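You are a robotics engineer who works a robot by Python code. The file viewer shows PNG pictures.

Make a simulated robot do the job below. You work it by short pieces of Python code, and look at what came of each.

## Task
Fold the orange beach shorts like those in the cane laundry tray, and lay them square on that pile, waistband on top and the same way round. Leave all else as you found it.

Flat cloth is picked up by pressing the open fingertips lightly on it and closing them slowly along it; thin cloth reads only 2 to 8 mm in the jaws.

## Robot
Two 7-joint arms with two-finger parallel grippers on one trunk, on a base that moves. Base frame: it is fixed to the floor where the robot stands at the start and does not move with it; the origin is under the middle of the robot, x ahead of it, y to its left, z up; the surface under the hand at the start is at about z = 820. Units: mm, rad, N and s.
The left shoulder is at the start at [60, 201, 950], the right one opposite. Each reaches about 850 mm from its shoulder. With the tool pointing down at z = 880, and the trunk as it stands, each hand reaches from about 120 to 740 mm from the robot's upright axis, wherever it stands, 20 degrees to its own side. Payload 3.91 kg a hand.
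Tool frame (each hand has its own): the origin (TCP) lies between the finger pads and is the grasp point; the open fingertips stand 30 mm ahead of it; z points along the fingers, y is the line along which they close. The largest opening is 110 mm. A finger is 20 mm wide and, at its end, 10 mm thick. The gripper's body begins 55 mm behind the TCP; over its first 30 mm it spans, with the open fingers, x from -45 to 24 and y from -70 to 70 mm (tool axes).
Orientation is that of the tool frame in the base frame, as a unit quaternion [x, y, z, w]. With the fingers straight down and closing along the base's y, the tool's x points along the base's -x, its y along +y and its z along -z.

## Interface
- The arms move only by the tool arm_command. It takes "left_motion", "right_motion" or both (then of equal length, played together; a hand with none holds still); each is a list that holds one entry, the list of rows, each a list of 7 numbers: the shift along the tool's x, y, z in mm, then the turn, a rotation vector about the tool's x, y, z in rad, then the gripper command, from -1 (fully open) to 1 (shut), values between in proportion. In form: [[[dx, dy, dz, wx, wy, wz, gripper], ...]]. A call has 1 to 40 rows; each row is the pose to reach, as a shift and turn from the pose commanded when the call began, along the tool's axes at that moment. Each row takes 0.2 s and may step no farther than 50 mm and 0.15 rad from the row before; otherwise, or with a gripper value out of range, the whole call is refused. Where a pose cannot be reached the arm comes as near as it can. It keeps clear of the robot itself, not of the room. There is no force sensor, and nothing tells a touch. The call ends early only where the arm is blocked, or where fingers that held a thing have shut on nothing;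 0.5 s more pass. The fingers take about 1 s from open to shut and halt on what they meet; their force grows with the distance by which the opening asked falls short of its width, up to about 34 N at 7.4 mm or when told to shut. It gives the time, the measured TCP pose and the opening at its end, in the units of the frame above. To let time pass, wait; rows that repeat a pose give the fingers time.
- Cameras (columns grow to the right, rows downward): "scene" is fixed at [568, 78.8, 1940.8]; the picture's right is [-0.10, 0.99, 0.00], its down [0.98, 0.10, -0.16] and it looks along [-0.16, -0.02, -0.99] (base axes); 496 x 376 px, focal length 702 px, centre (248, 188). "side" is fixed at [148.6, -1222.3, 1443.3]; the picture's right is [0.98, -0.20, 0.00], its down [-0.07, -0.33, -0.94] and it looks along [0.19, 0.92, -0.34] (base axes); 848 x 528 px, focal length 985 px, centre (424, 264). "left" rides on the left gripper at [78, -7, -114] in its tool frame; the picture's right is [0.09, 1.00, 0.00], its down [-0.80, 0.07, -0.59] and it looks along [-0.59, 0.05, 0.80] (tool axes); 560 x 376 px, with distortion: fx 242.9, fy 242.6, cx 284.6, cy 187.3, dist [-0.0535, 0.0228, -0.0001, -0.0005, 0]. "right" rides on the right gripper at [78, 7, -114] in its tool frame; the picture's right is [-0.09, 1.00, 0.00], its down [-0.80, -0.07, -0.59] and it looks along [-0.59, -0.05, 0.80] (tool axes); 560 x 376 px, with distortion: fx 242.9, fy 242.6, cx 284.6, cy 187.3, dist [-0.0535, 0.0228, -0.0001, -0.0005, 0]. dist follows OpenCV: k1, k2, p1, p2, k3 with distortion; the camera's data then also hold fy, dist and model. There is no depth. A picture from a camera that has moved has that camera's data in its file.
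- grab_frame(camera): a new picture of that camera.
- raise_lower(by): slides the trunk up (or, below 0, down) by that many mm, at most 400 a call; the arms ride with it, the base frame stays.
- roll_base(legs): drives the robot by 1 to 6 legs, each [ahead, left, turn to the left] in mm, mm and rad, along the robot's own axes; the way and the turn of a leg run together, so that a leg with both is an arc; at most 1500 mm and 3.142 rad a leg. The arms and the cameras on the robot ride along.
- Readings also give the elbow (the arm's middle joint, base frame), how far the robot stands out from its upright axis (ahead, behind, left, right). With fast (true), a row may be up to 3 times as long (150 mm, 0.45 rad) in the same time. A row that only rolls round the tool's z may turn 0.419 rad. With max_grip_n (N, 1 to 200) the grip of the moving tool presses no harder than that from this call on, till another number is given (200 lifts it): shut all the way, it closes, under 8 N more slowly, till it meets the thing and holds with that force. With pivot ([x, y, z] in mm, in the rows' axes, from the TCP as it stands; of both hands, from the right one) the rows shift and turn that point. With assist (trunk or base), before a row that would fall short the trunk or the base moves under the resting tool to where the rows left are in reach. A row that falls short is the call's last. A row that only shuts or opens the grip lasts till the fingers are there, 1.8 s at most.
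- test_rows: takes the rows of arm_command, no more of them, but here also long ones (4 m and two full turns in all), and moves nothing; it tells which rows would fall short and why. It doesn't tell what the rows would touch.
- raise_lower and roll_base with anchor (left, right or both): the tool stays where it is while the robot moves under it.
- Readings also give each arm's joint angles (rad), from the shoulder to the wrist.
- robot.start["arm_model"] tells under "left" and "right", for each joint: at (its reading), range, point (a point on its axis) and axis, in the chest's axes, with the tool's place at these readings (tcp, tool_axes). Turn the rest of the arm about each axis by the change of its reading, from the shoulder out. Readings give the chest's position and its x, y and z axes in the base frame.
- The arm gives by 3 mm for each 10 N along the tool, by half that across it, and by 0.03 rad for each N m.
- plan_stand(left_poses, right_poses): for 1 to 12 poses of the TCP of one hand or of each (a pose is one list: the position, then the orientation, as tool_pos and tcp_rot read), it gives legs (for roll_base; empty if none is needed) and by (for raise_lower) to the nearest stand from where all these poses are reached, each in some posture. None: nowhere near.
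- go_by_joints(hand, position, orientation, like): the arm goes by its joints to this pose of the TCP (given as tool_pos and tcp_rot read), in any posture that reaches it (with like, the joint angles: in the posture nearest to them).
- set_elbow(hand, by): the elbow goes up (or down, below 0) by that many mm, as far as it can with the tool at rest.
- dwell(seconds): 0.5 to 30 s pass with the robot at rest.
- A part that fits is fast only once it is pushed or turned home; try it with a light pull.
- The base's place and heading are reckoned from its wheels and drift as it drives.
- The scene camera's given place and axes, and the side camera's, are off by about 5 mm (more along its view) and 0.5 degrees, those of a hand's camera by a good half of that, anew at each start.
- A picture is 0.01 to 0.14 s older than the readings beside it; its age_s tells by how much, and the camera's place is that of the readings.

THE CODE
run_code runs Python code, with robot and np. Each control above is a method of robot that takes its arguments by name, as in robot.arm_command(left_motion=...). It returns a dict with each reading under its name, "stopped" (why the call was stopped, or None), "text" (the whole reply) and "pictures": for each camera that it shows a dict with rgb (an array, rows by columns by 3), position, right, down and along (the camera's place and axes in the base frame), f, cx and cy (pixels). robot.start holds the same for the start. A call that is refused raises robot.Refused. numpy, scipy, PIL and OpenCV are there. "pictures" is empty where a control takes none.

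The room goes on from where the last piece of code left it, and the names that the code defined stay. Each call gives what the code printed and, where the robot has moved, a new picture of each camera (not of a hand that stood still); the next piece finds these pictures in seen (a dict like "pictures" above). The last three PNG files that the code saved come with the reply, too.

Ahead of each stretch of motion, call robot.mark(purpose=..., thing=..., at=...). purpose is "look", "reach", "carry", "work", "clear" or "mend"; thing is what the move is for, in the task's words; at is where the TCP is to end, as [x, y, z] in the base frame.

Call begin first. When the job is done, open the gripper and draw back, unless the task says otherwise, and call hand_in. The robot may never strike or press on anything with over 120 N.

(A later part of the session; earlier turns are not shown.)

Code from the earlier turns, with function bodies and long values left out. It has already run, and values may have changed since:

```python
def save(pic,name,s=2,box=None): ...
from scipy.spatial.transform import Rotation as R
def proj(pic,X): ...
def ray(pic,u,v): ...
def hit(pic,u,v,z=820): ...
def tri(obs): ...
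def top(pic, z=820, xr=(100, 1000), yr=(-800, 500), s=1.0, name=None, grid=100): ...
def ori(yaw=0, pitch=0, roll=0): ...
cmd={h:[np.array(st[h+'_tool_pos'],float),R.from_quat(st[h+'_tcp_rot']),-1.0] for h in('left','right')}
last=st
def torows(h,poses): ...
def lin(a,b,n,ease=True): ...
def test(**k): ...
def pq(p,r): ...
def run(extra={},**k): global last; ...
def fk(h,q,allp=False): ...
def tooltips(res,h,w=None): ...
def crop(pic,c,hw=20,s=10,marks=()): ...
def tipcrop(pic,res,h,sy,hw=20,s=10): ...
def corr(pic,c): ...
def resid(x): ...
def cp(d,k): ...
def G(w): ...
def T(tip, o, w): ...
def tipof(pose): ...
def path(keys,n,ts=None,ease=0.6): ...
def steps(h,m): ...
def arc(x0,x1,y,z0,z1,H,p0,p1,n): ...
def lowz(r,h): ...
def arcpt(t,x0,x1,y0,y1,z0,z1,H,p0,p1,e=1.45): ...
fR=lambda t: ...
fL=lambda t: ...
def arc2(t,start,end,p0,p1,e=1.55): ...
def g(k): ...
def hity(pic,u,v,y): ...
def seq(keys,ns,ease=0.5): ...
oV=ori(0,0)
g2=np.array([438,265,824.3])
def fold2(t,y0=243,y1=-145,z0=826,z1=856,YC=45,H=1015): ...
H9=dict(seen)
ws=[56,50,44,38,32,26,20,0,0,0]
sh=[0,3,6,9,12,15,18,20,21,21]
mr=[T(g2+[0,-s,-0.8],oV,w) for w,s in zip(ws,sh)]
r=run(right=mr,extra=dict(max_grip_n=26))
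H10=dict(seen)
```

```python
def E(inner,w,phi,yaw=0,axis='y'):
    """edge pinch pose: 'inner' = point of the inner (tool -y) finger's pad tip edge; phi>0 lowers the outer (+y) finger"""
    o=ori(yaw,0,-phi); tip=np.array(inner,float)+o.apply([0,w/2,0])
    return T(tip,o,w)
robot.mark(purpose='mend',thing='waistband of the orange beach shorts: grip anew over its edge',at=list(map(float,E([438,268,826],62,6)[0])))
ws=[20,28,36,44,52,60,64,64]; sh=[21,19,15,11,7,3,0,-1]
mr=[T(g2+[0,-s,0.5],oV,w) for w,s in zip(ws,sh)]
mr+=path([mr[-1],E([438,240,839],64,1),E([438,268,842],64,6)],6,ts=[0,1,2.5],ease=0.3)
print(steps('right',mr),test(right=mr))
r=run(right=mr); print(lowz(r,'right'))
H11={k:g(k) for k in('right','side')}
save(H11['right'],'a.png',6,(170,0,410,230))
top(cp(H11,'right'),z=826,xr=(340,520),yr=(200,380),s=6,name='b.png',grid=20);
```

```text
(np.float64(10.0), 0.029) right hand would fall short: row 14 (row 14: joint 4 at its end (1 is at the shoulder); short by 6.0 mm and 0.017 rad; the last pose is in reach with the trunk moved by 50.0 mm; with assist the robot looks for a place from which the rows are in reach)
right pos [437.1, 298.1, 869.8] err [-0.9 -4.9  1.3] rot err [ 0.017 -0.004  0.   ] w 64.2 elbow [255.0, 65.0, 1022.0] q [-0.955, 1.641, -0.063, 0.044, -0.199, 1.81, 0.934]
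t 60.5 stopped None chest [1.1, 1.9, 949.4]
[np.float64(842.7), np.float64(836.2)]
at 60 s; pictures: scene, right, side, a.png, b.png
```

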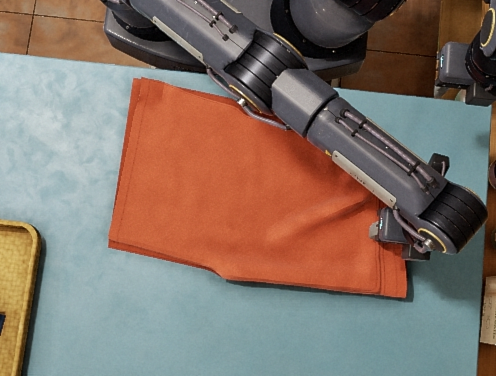

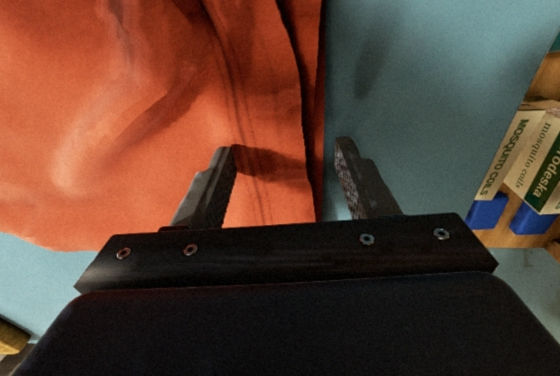

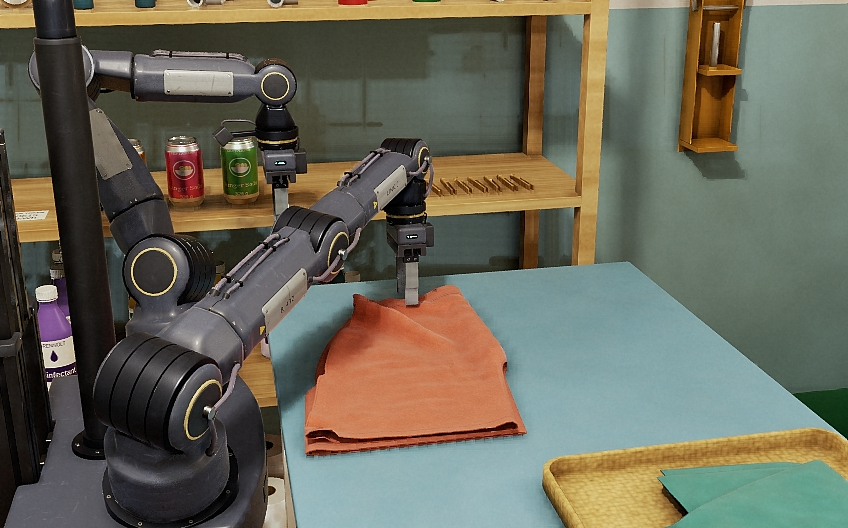

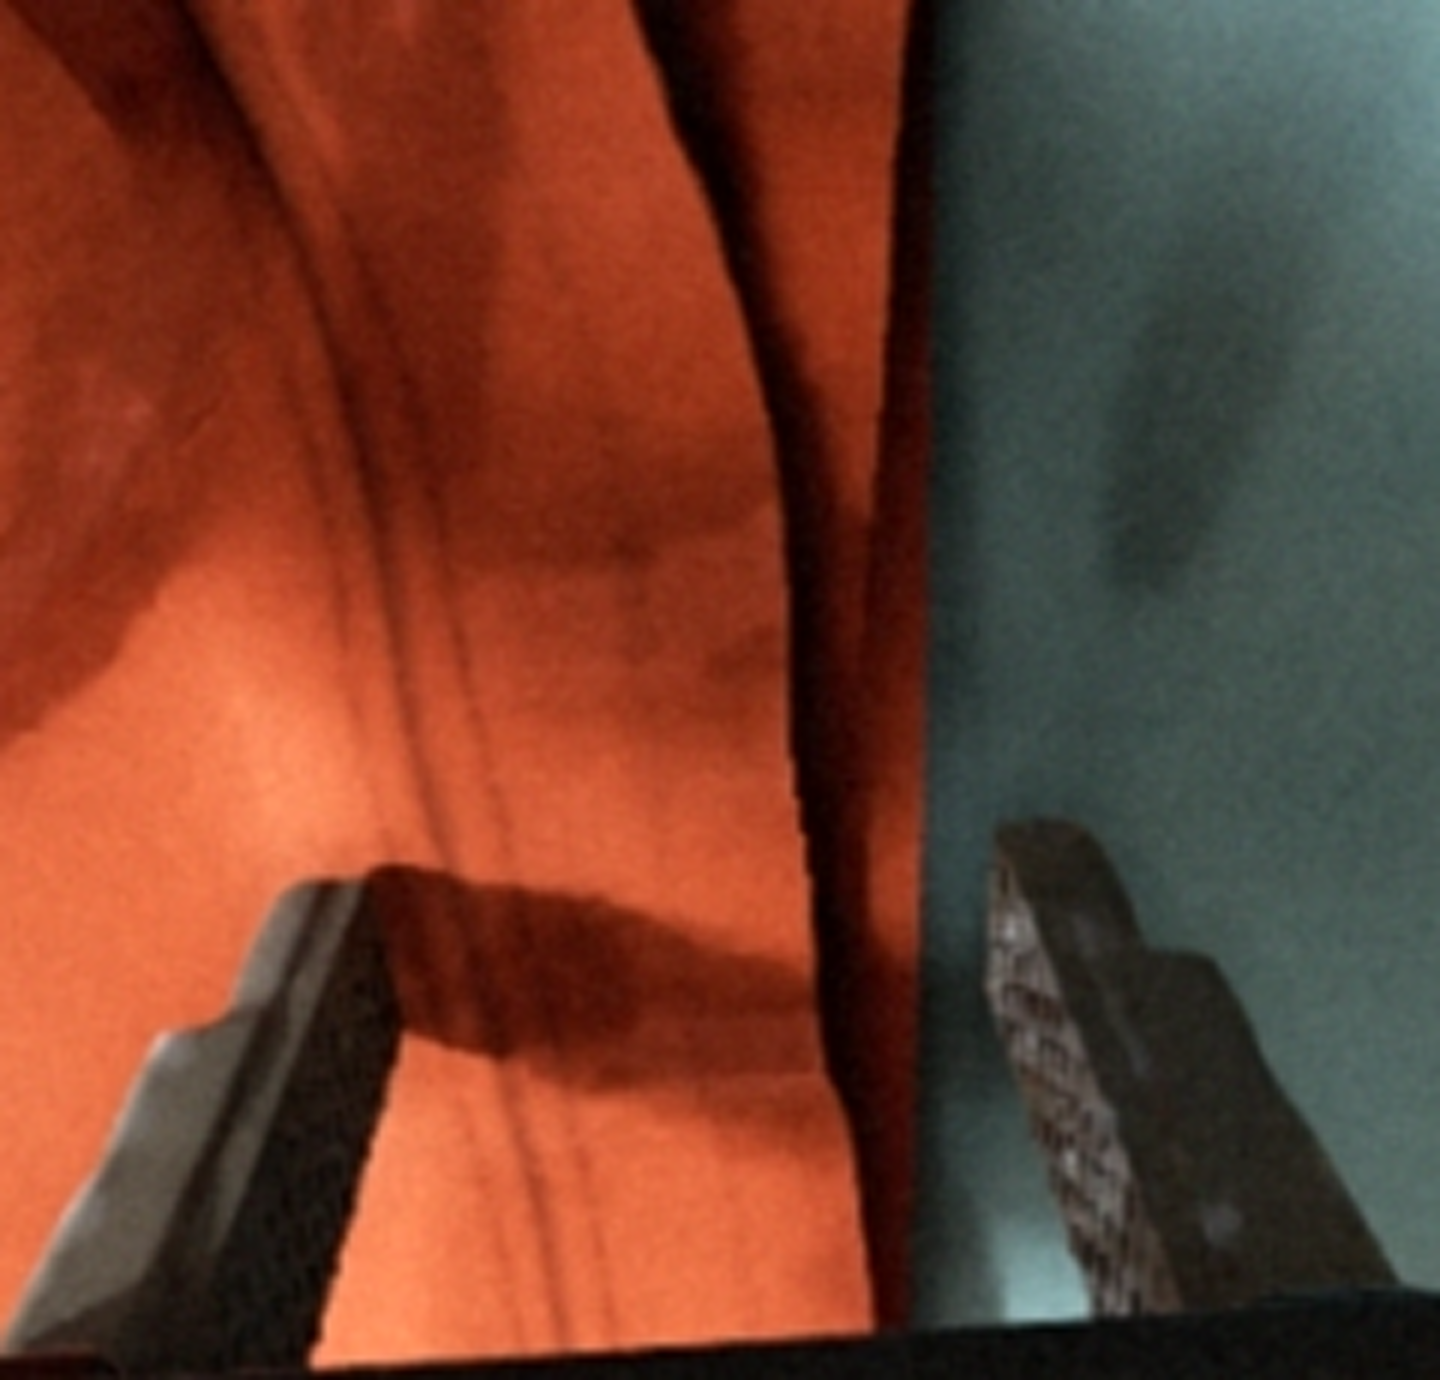

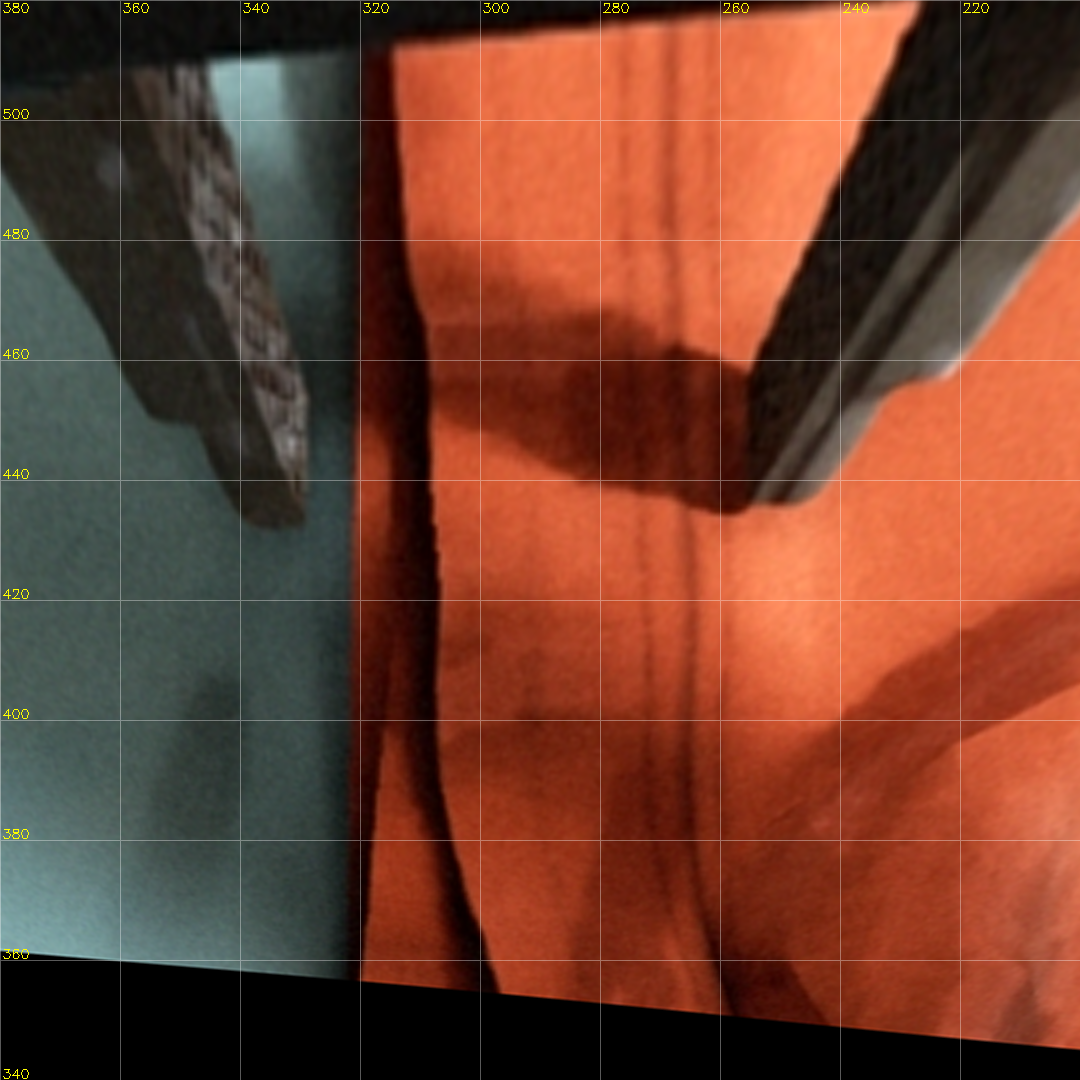

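```python
cmd['right']=[np.array(last['right_tool_pos'])-[-0.7,-0.3,1.3],R.from_quat(last['right_tcp_rot']),cmd['right'][2]]
mr=path([cmd['right'],E([425,258,840],68,5.6),E([425,258,833],68,5.6)],4,ease=0.5)
tt=test(right=mr+[E([425,258,823],68,5.6)]); print(tt,steps('right',mr))
if tt.startswith('every'):
    r=run(right=mr); print(lowz(r,'right'))
```

```text
every row is in reach (np.float64(6.3), 0.005)
right pos [424.3, 293.4, 860.3] err [-0.7 -1.4  0.8] rot err [ 0.002  0.    -0.   ] w 67.1 elbow [250.0, 52.0, 1069.0] q [-0.974, 1.496, -0.059, 0.377, -0.192, 1.635, 0.981]
t 61.8 stopped None chest [1.0, 1.7, 949.6]
[np.float64(833.7), np.float64(826.3)]
at 62 s; pictures: scene, right, side
```

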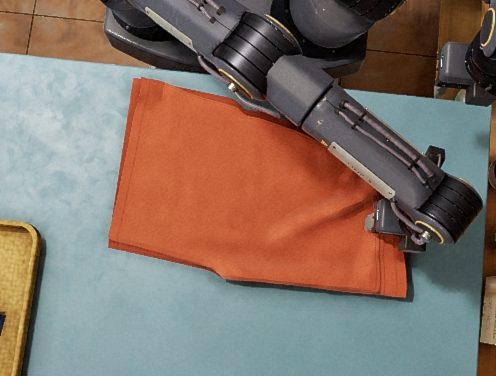

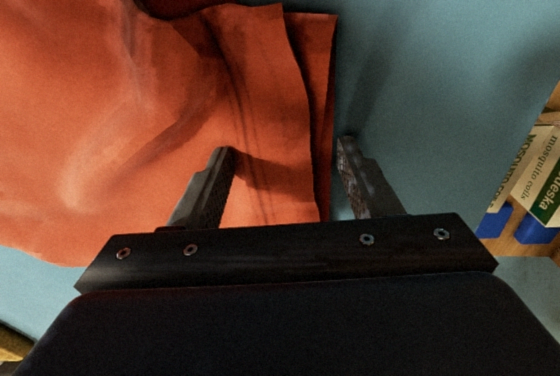

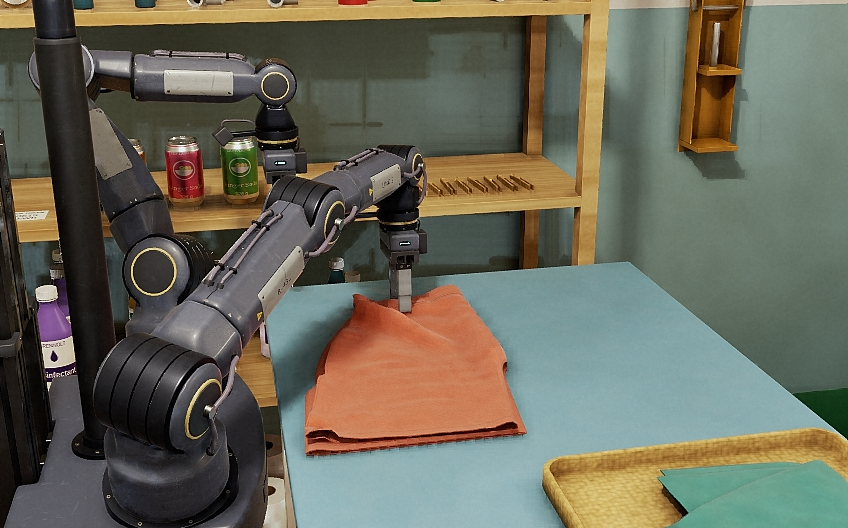

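```python
mr=path([cmd['right'],E([425,258.5,823],68,5.6)],3,ease=0.5)
r=run(right=mr); print(lowz(r,'right'))
```

```text
right pos [424.4, 293.7, 854.7] err [-0.6 -1.6  5.2] rot err [ 0.006 -0.002  0.   ] w 66.6 elbow [250.0, 52.0, 1068.0] q [-0.97, 1.497, -0.059, 0.389, -0.192, 1.618, 0.981]
t 62.5 stopped None chest [0.6, 1.3, 949.7]
[np.float64(827.9), np.float64(820.8)]
at 63 s; pictures: scene, right, side
```

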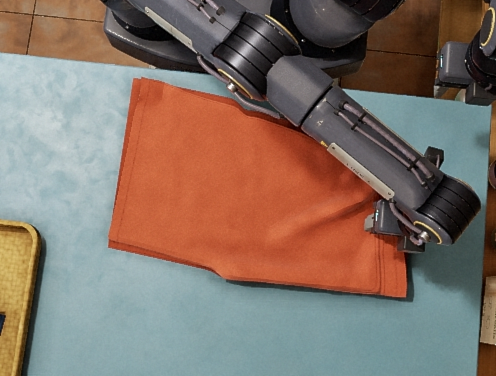

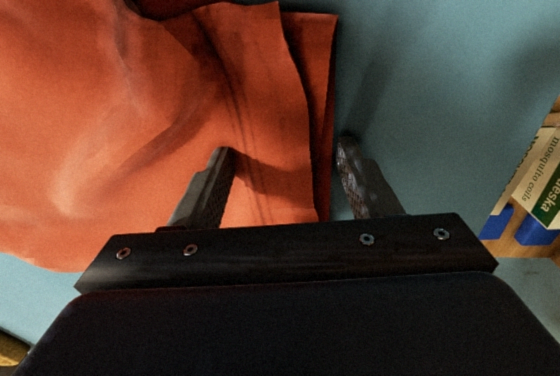

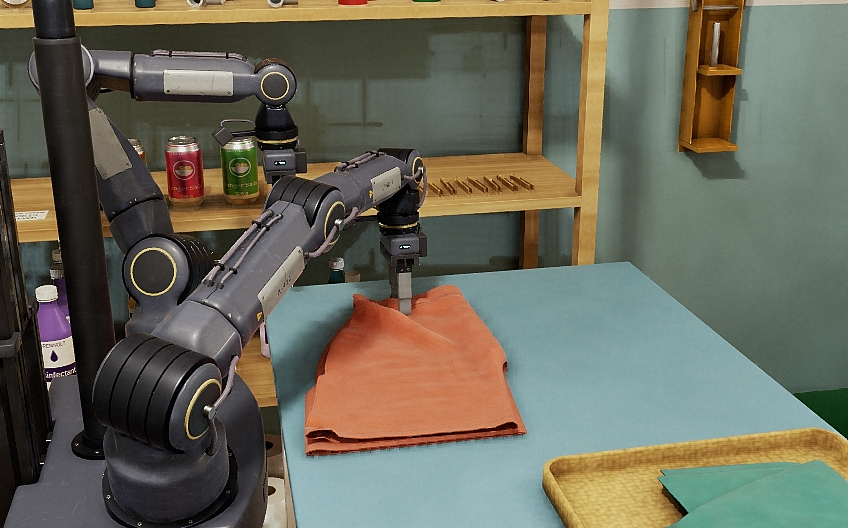

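```python
ws=[62,56,50,44,38,32,26,20,0,0,0]; wa=[66,62,56,50,44,38,32,26,21,20,20]
mr=[]
for w,a in zip(ws,wa):
    phi=min(9.5,np.degrees(np.arcsin(6.3/(a+10))))
    p=E([425,258.5,823.7],a,phi); p[2]=G(w); mr.append(p)
print(steps('right',mr)); tt=test(right=mr); print(tt)
if tt.startswith('every'):
    r=run(right=mr,extra=dict(max_grip_n=30)); print(lowz(r,'right'))
    H12={k:g(k) for k in('right','side')}
    save(H12['right'],'a.png',6,(170,0,410,230))
```

```text
(np.float64(2.8), 0.019)
every row is in reach
right pos [423.8, 273.0, 855.9] err [-1.2 -0.3  4.3] rot err [-0.     0.002 -0.   ] w 7.3 elbow [246.0, 49.0, 1080.0] q [-0.984, 1.464, -0.138, 0.463, -0.157, 1.639, 0.963]
t 64.9 stopped None chest [0.7, 1.6, 950.4]
[np.float64(826.9), np.float64(824.0)]
at 65 s; pictures: scene, right, side, a.png
```

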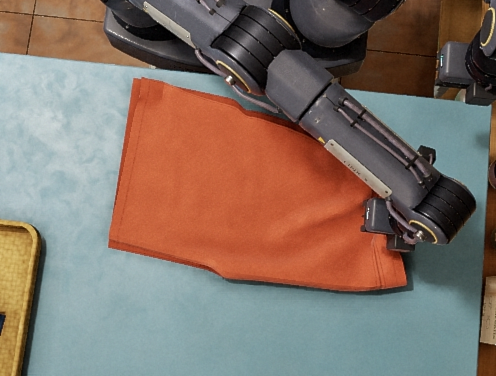

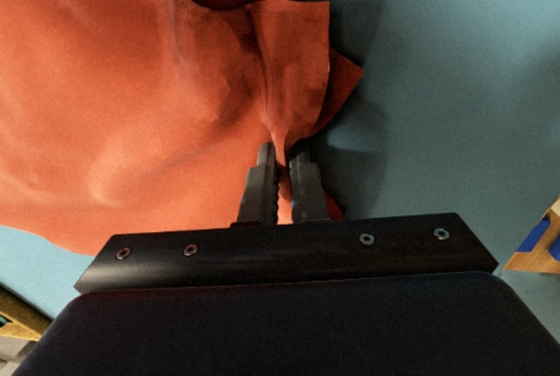

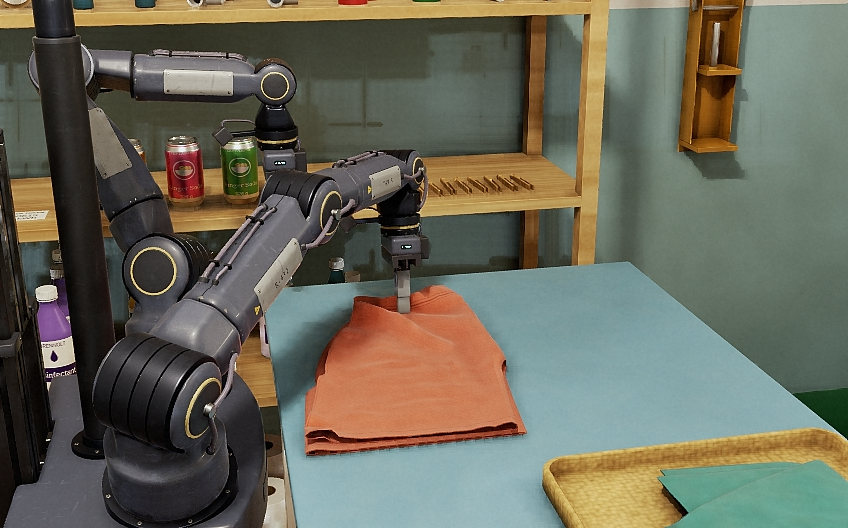

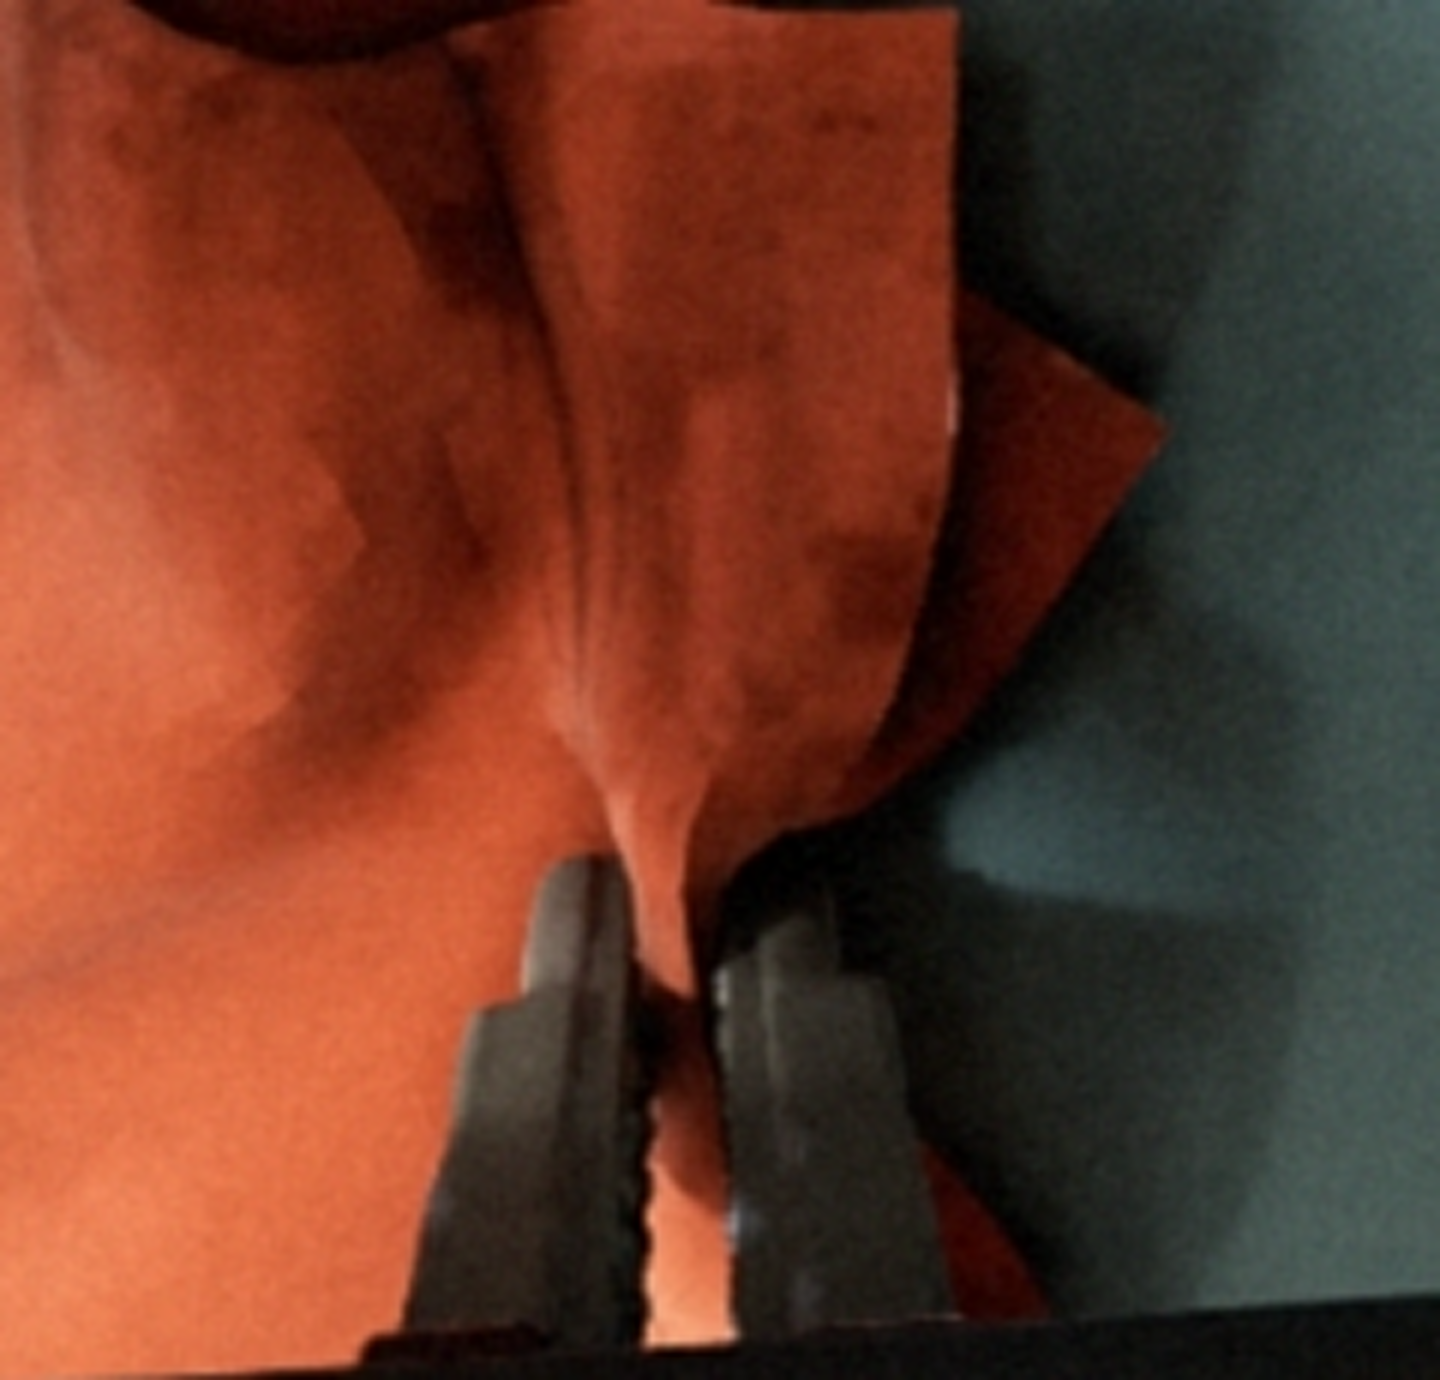

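```python
robot.mark(purpose='work',thing='orange beach shorts: fold the waist over the legs',at=[425,-175,875])
s0=tipof(cmd['right']); print(s0)
mr=path([cmd['right'],T([425,262,850],ori(0,0,-11),0),T([425,235,905],ori(0,0,-12),0)],7,ease=0.7)
tt=test(right=mr); print(tt,steps('right',mr))
if tt.startswith('every'):
    r=run(right=mr)
    H13={k:g(k) for k in('right','side','left')}
    save(H13['right'],'a.png',5,(130,0,430,230)); save(H13['left'],'b.png',6,(100,80,340,240)); save(H13['side'],'c.png',7,(300,220,520,400))
```

```text
[425.         268.36285602 822.04952394]
every row is in reach (np.float64(17.0), 0.013)
right pos [424.7, 239.8, 935.3] err [-0.3 -1.4  1. ] rot err [0.001 0.004 0.002] w 7.3 elbow [240.0, 29.0, 1121.0] q [-0.991, 1.33, -0.155, 0.476, -0.178, 1.789, 0.918]
t 66.8 stopped None chest [1.0, 1.7, 950.4]
at 67 s; pictures: scene, right, side, a.png, b.png, c.png
```

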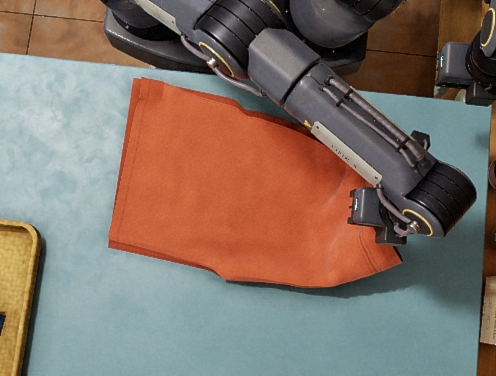

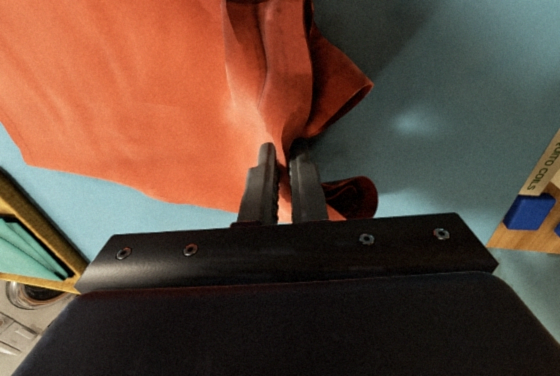

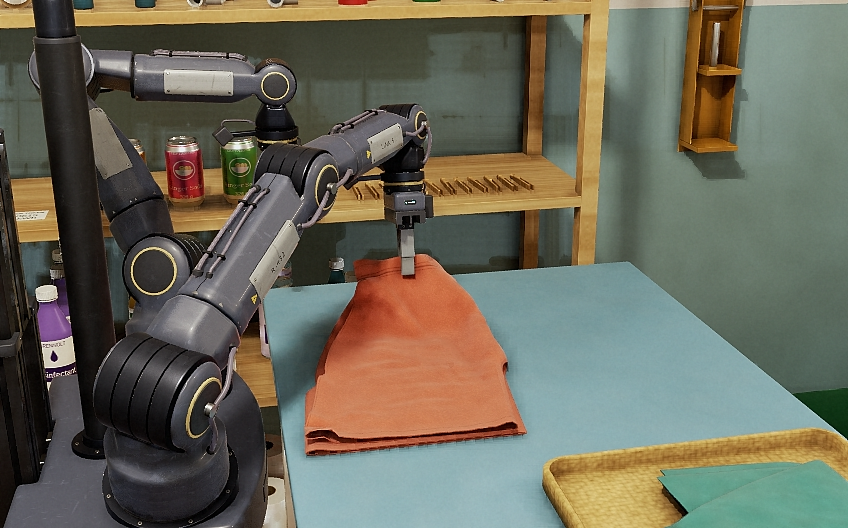

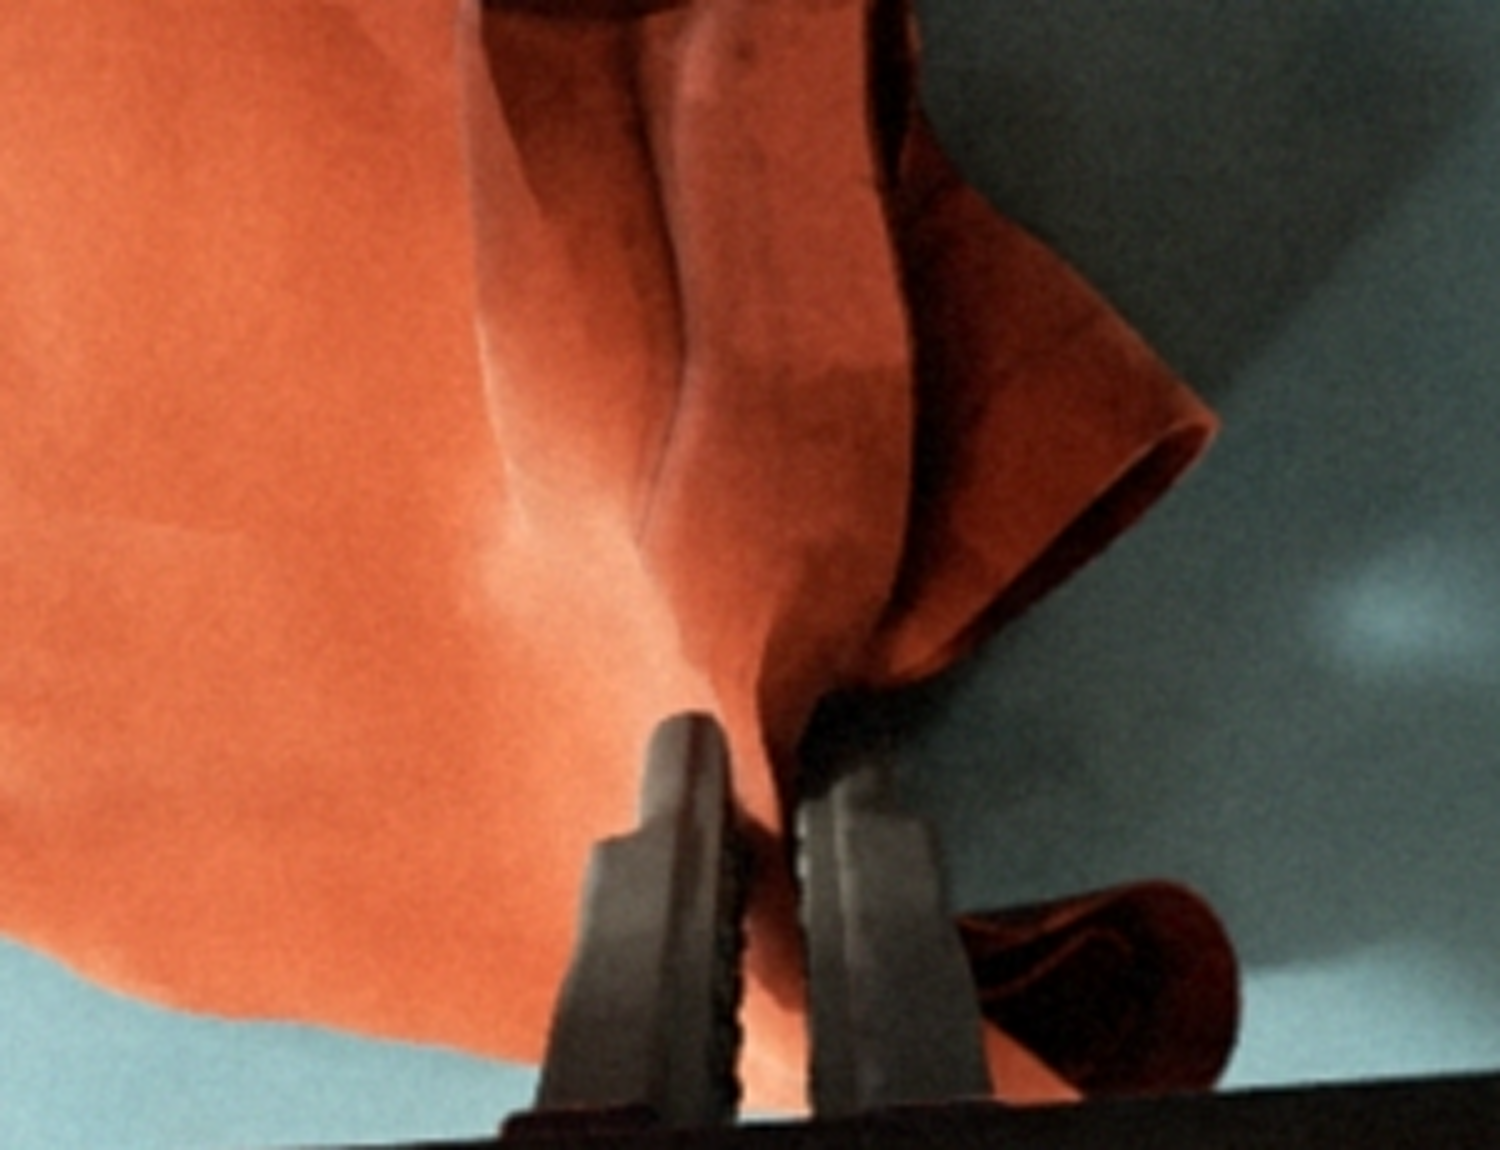

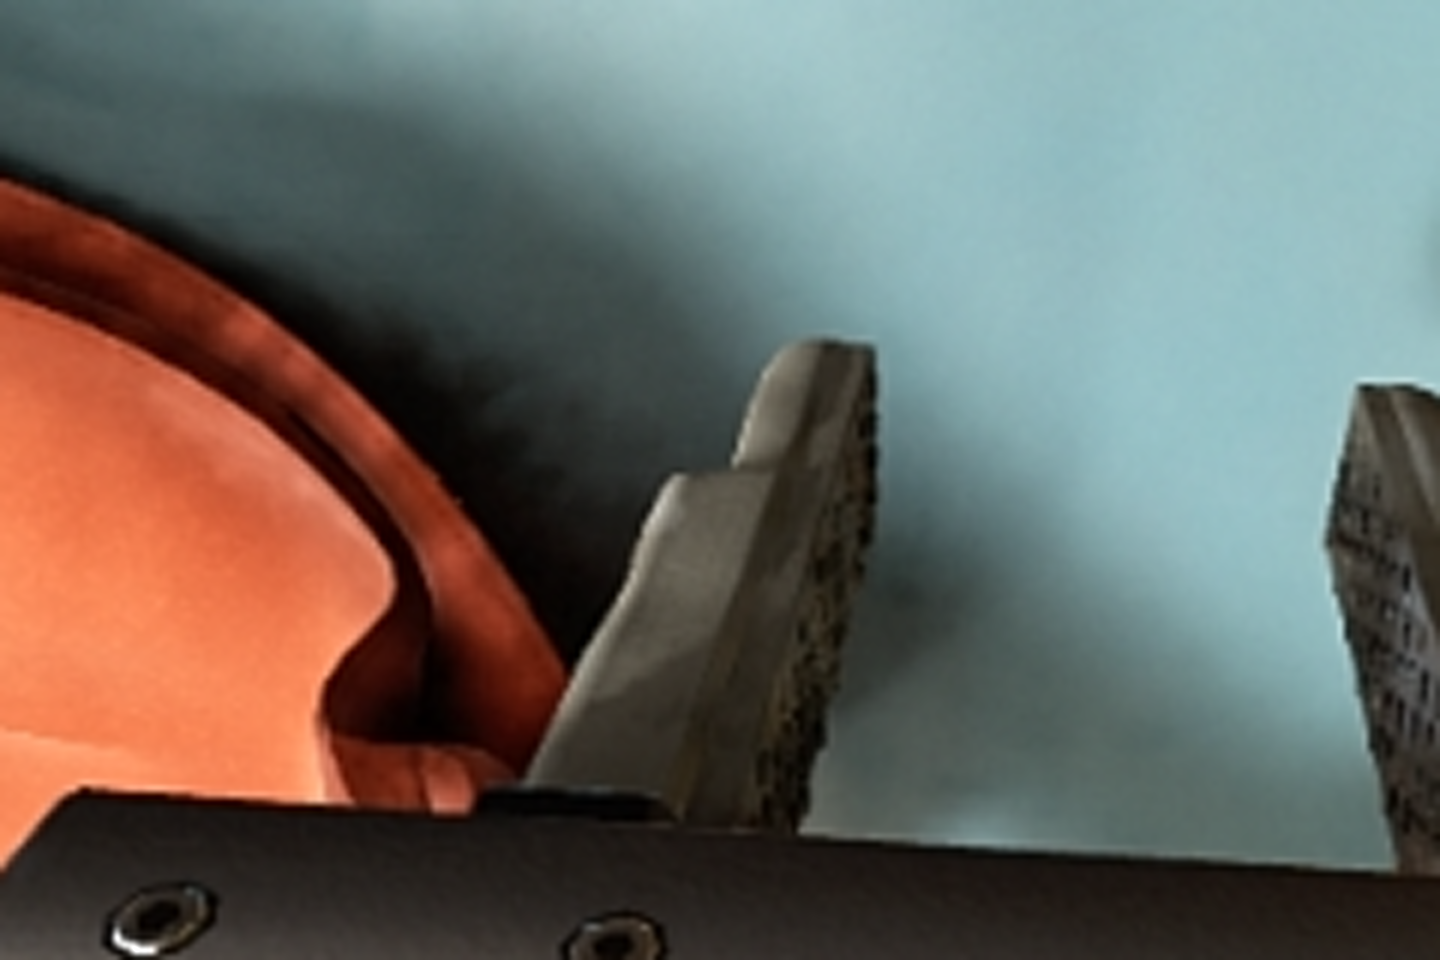

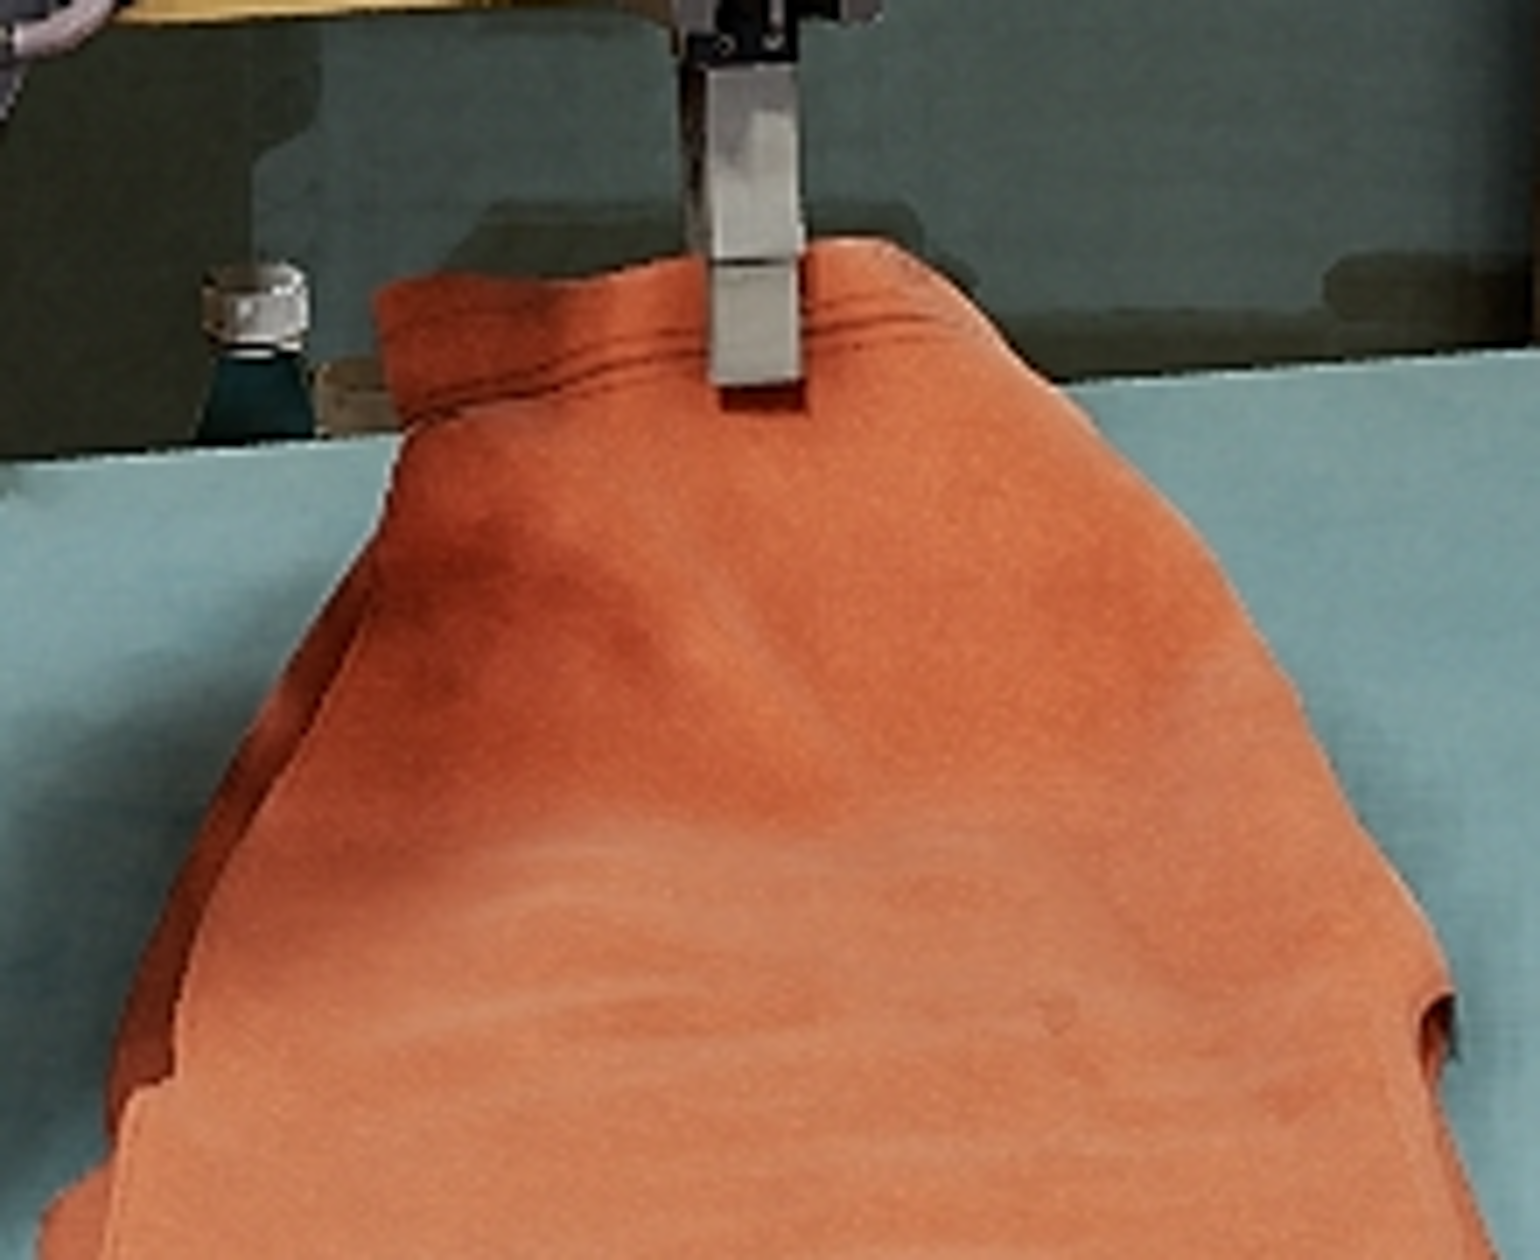

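```python
k=[cmd['right'],T([425,185,968],ori(0,0,-12),0),T([425,115,1020],ori(0,0,-6),0),T([425,48,1036],ori(0,0,5),0),T([425,-5,1000],ori(0,0,18),0),T([425,-70,940],ori(0,0,32),0),T([425,-135,878],ori(0,0,42),0)]
mr=path(k,24,ease=0.45)
tt=test(right=mr); print(tt,steps('right',mr))
if tt.startswith('every'):
    r=run(right=mr)
    H14={k:g(k) for k in('scene','side')}
    top(cp(H14,'scene'),z=835,xr=(180,620),yr=(-330,200),s=2.5,name='a.png',grid=50)
    save(H14['side'],'b.png',6,(290,290,570,480))
```

```text
every row is in reach (np.float64(27.6), 0.085)
right pos [424.0, -156.9, 901.7] err [-1.  -1.8  1.4] rot err [-0.005  0.004 -0.   ] w 6.8 elbow [179.0, -308.0, 1248.0] q [-0.014, 0.36, -0.187, 1.859, 0.508, 1.056, -0.443]
t 72.5 stopped None chest [0.9, 0.3, 950.3]
at 73 s; pictures: scene, right, side, a.png, b.png
```

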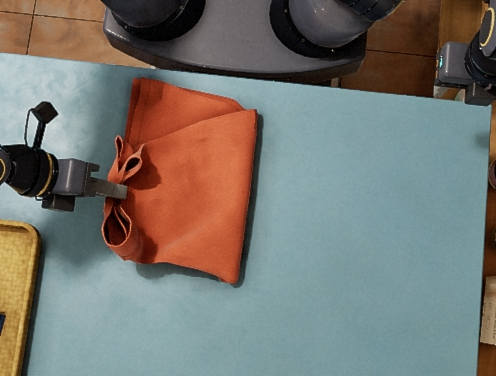

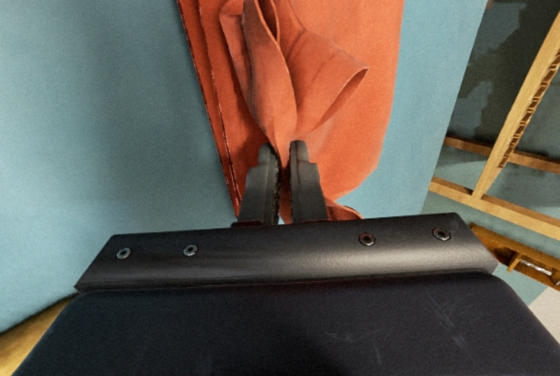

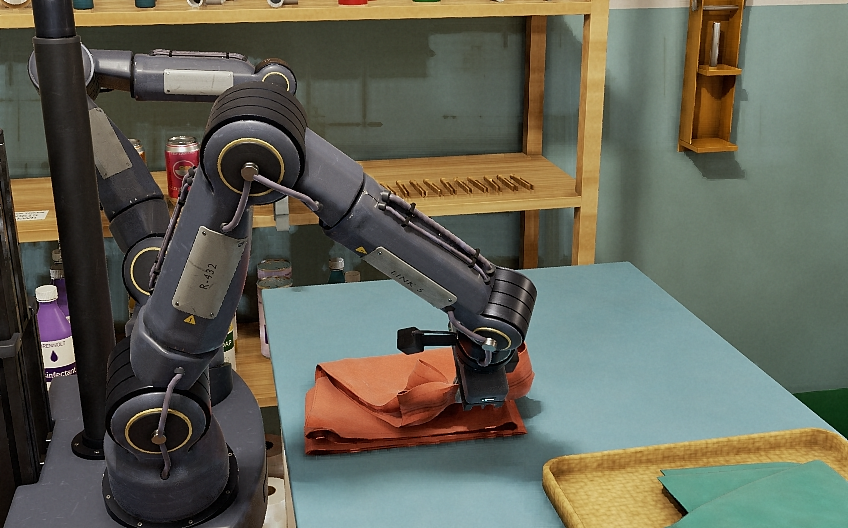

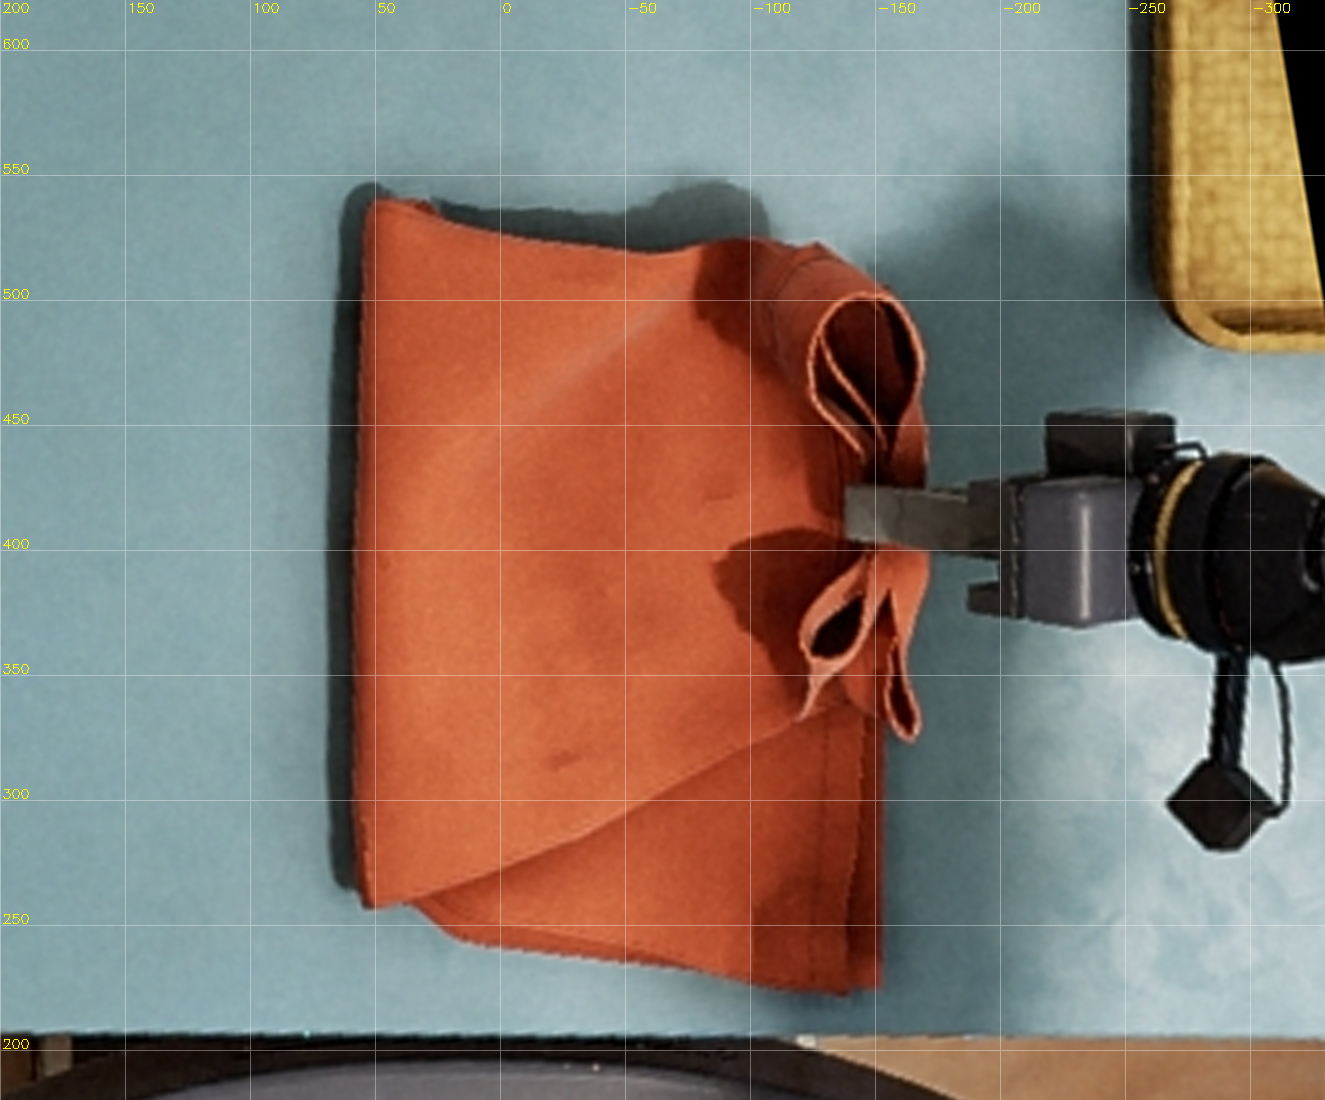

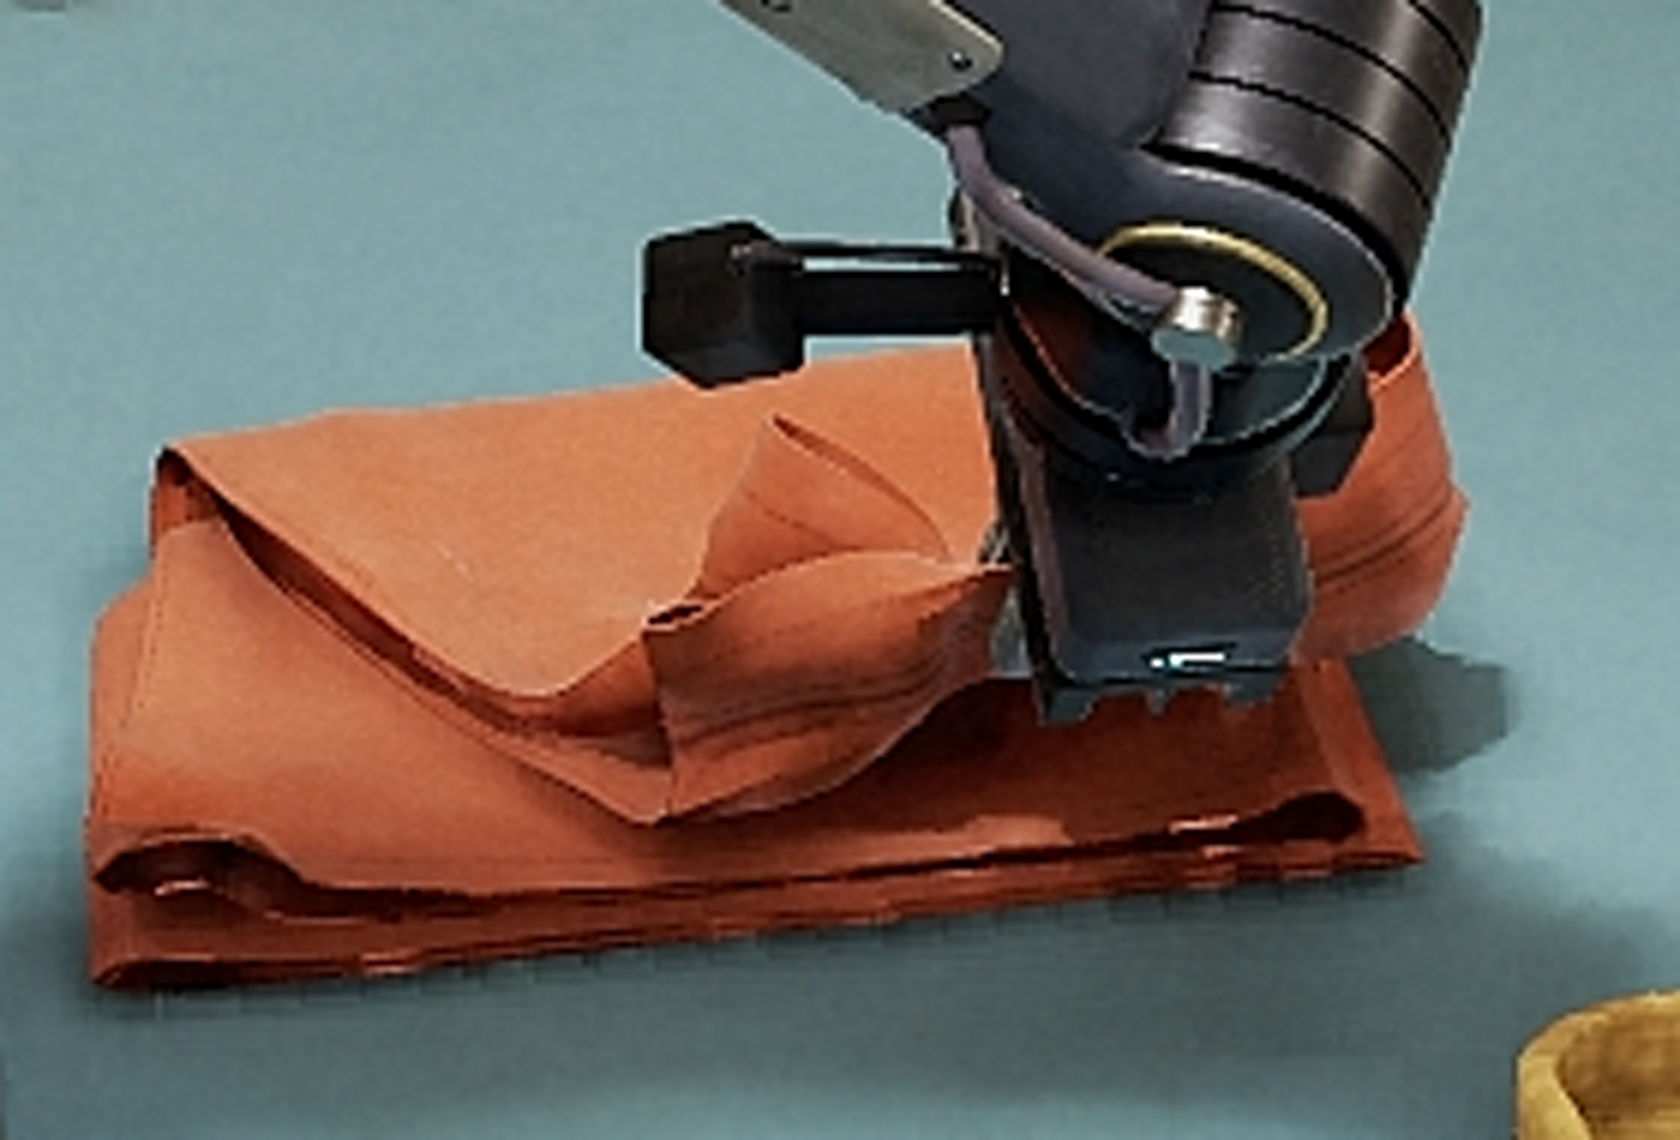

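```python
mr=path([cmd['right'],T([426,-165,868],ori(0,0,46),0),T([427,-188,858],ori(0,0,48),0)],7,ease=0.6)
tt=test(right=mr); print(tt,steps('right',mr))
if tt.startswith('every'):
    r=run(right=mr)
    H15={k:g(k) for k in('scene','side')}
    top(cp(H15,'scene'),z=835,xr=(180,620),yr=(-330,200),s=2.5,name='a.png',grid=50)
    save(H15['side'],'b.png',6,(290,290,570,480))
```

```text
every row is in reach (np.float64(11.0), 0.021)
right pos [426.3, -211.3, 878.9] err [-0.7 -1.   0.8] rot err [-0.006  0.004  0.002] w 6.8 elbow [200.0, -330.0, 1230.0] q [0.178, 0.435, -0.206, 1.794, 0.579, 1.183, -0.668]
t 75.1 stopped None chest [1.0, 0.1, 950.3]
at 76 s; pictures: scene, right, side, a.png, b.png
```

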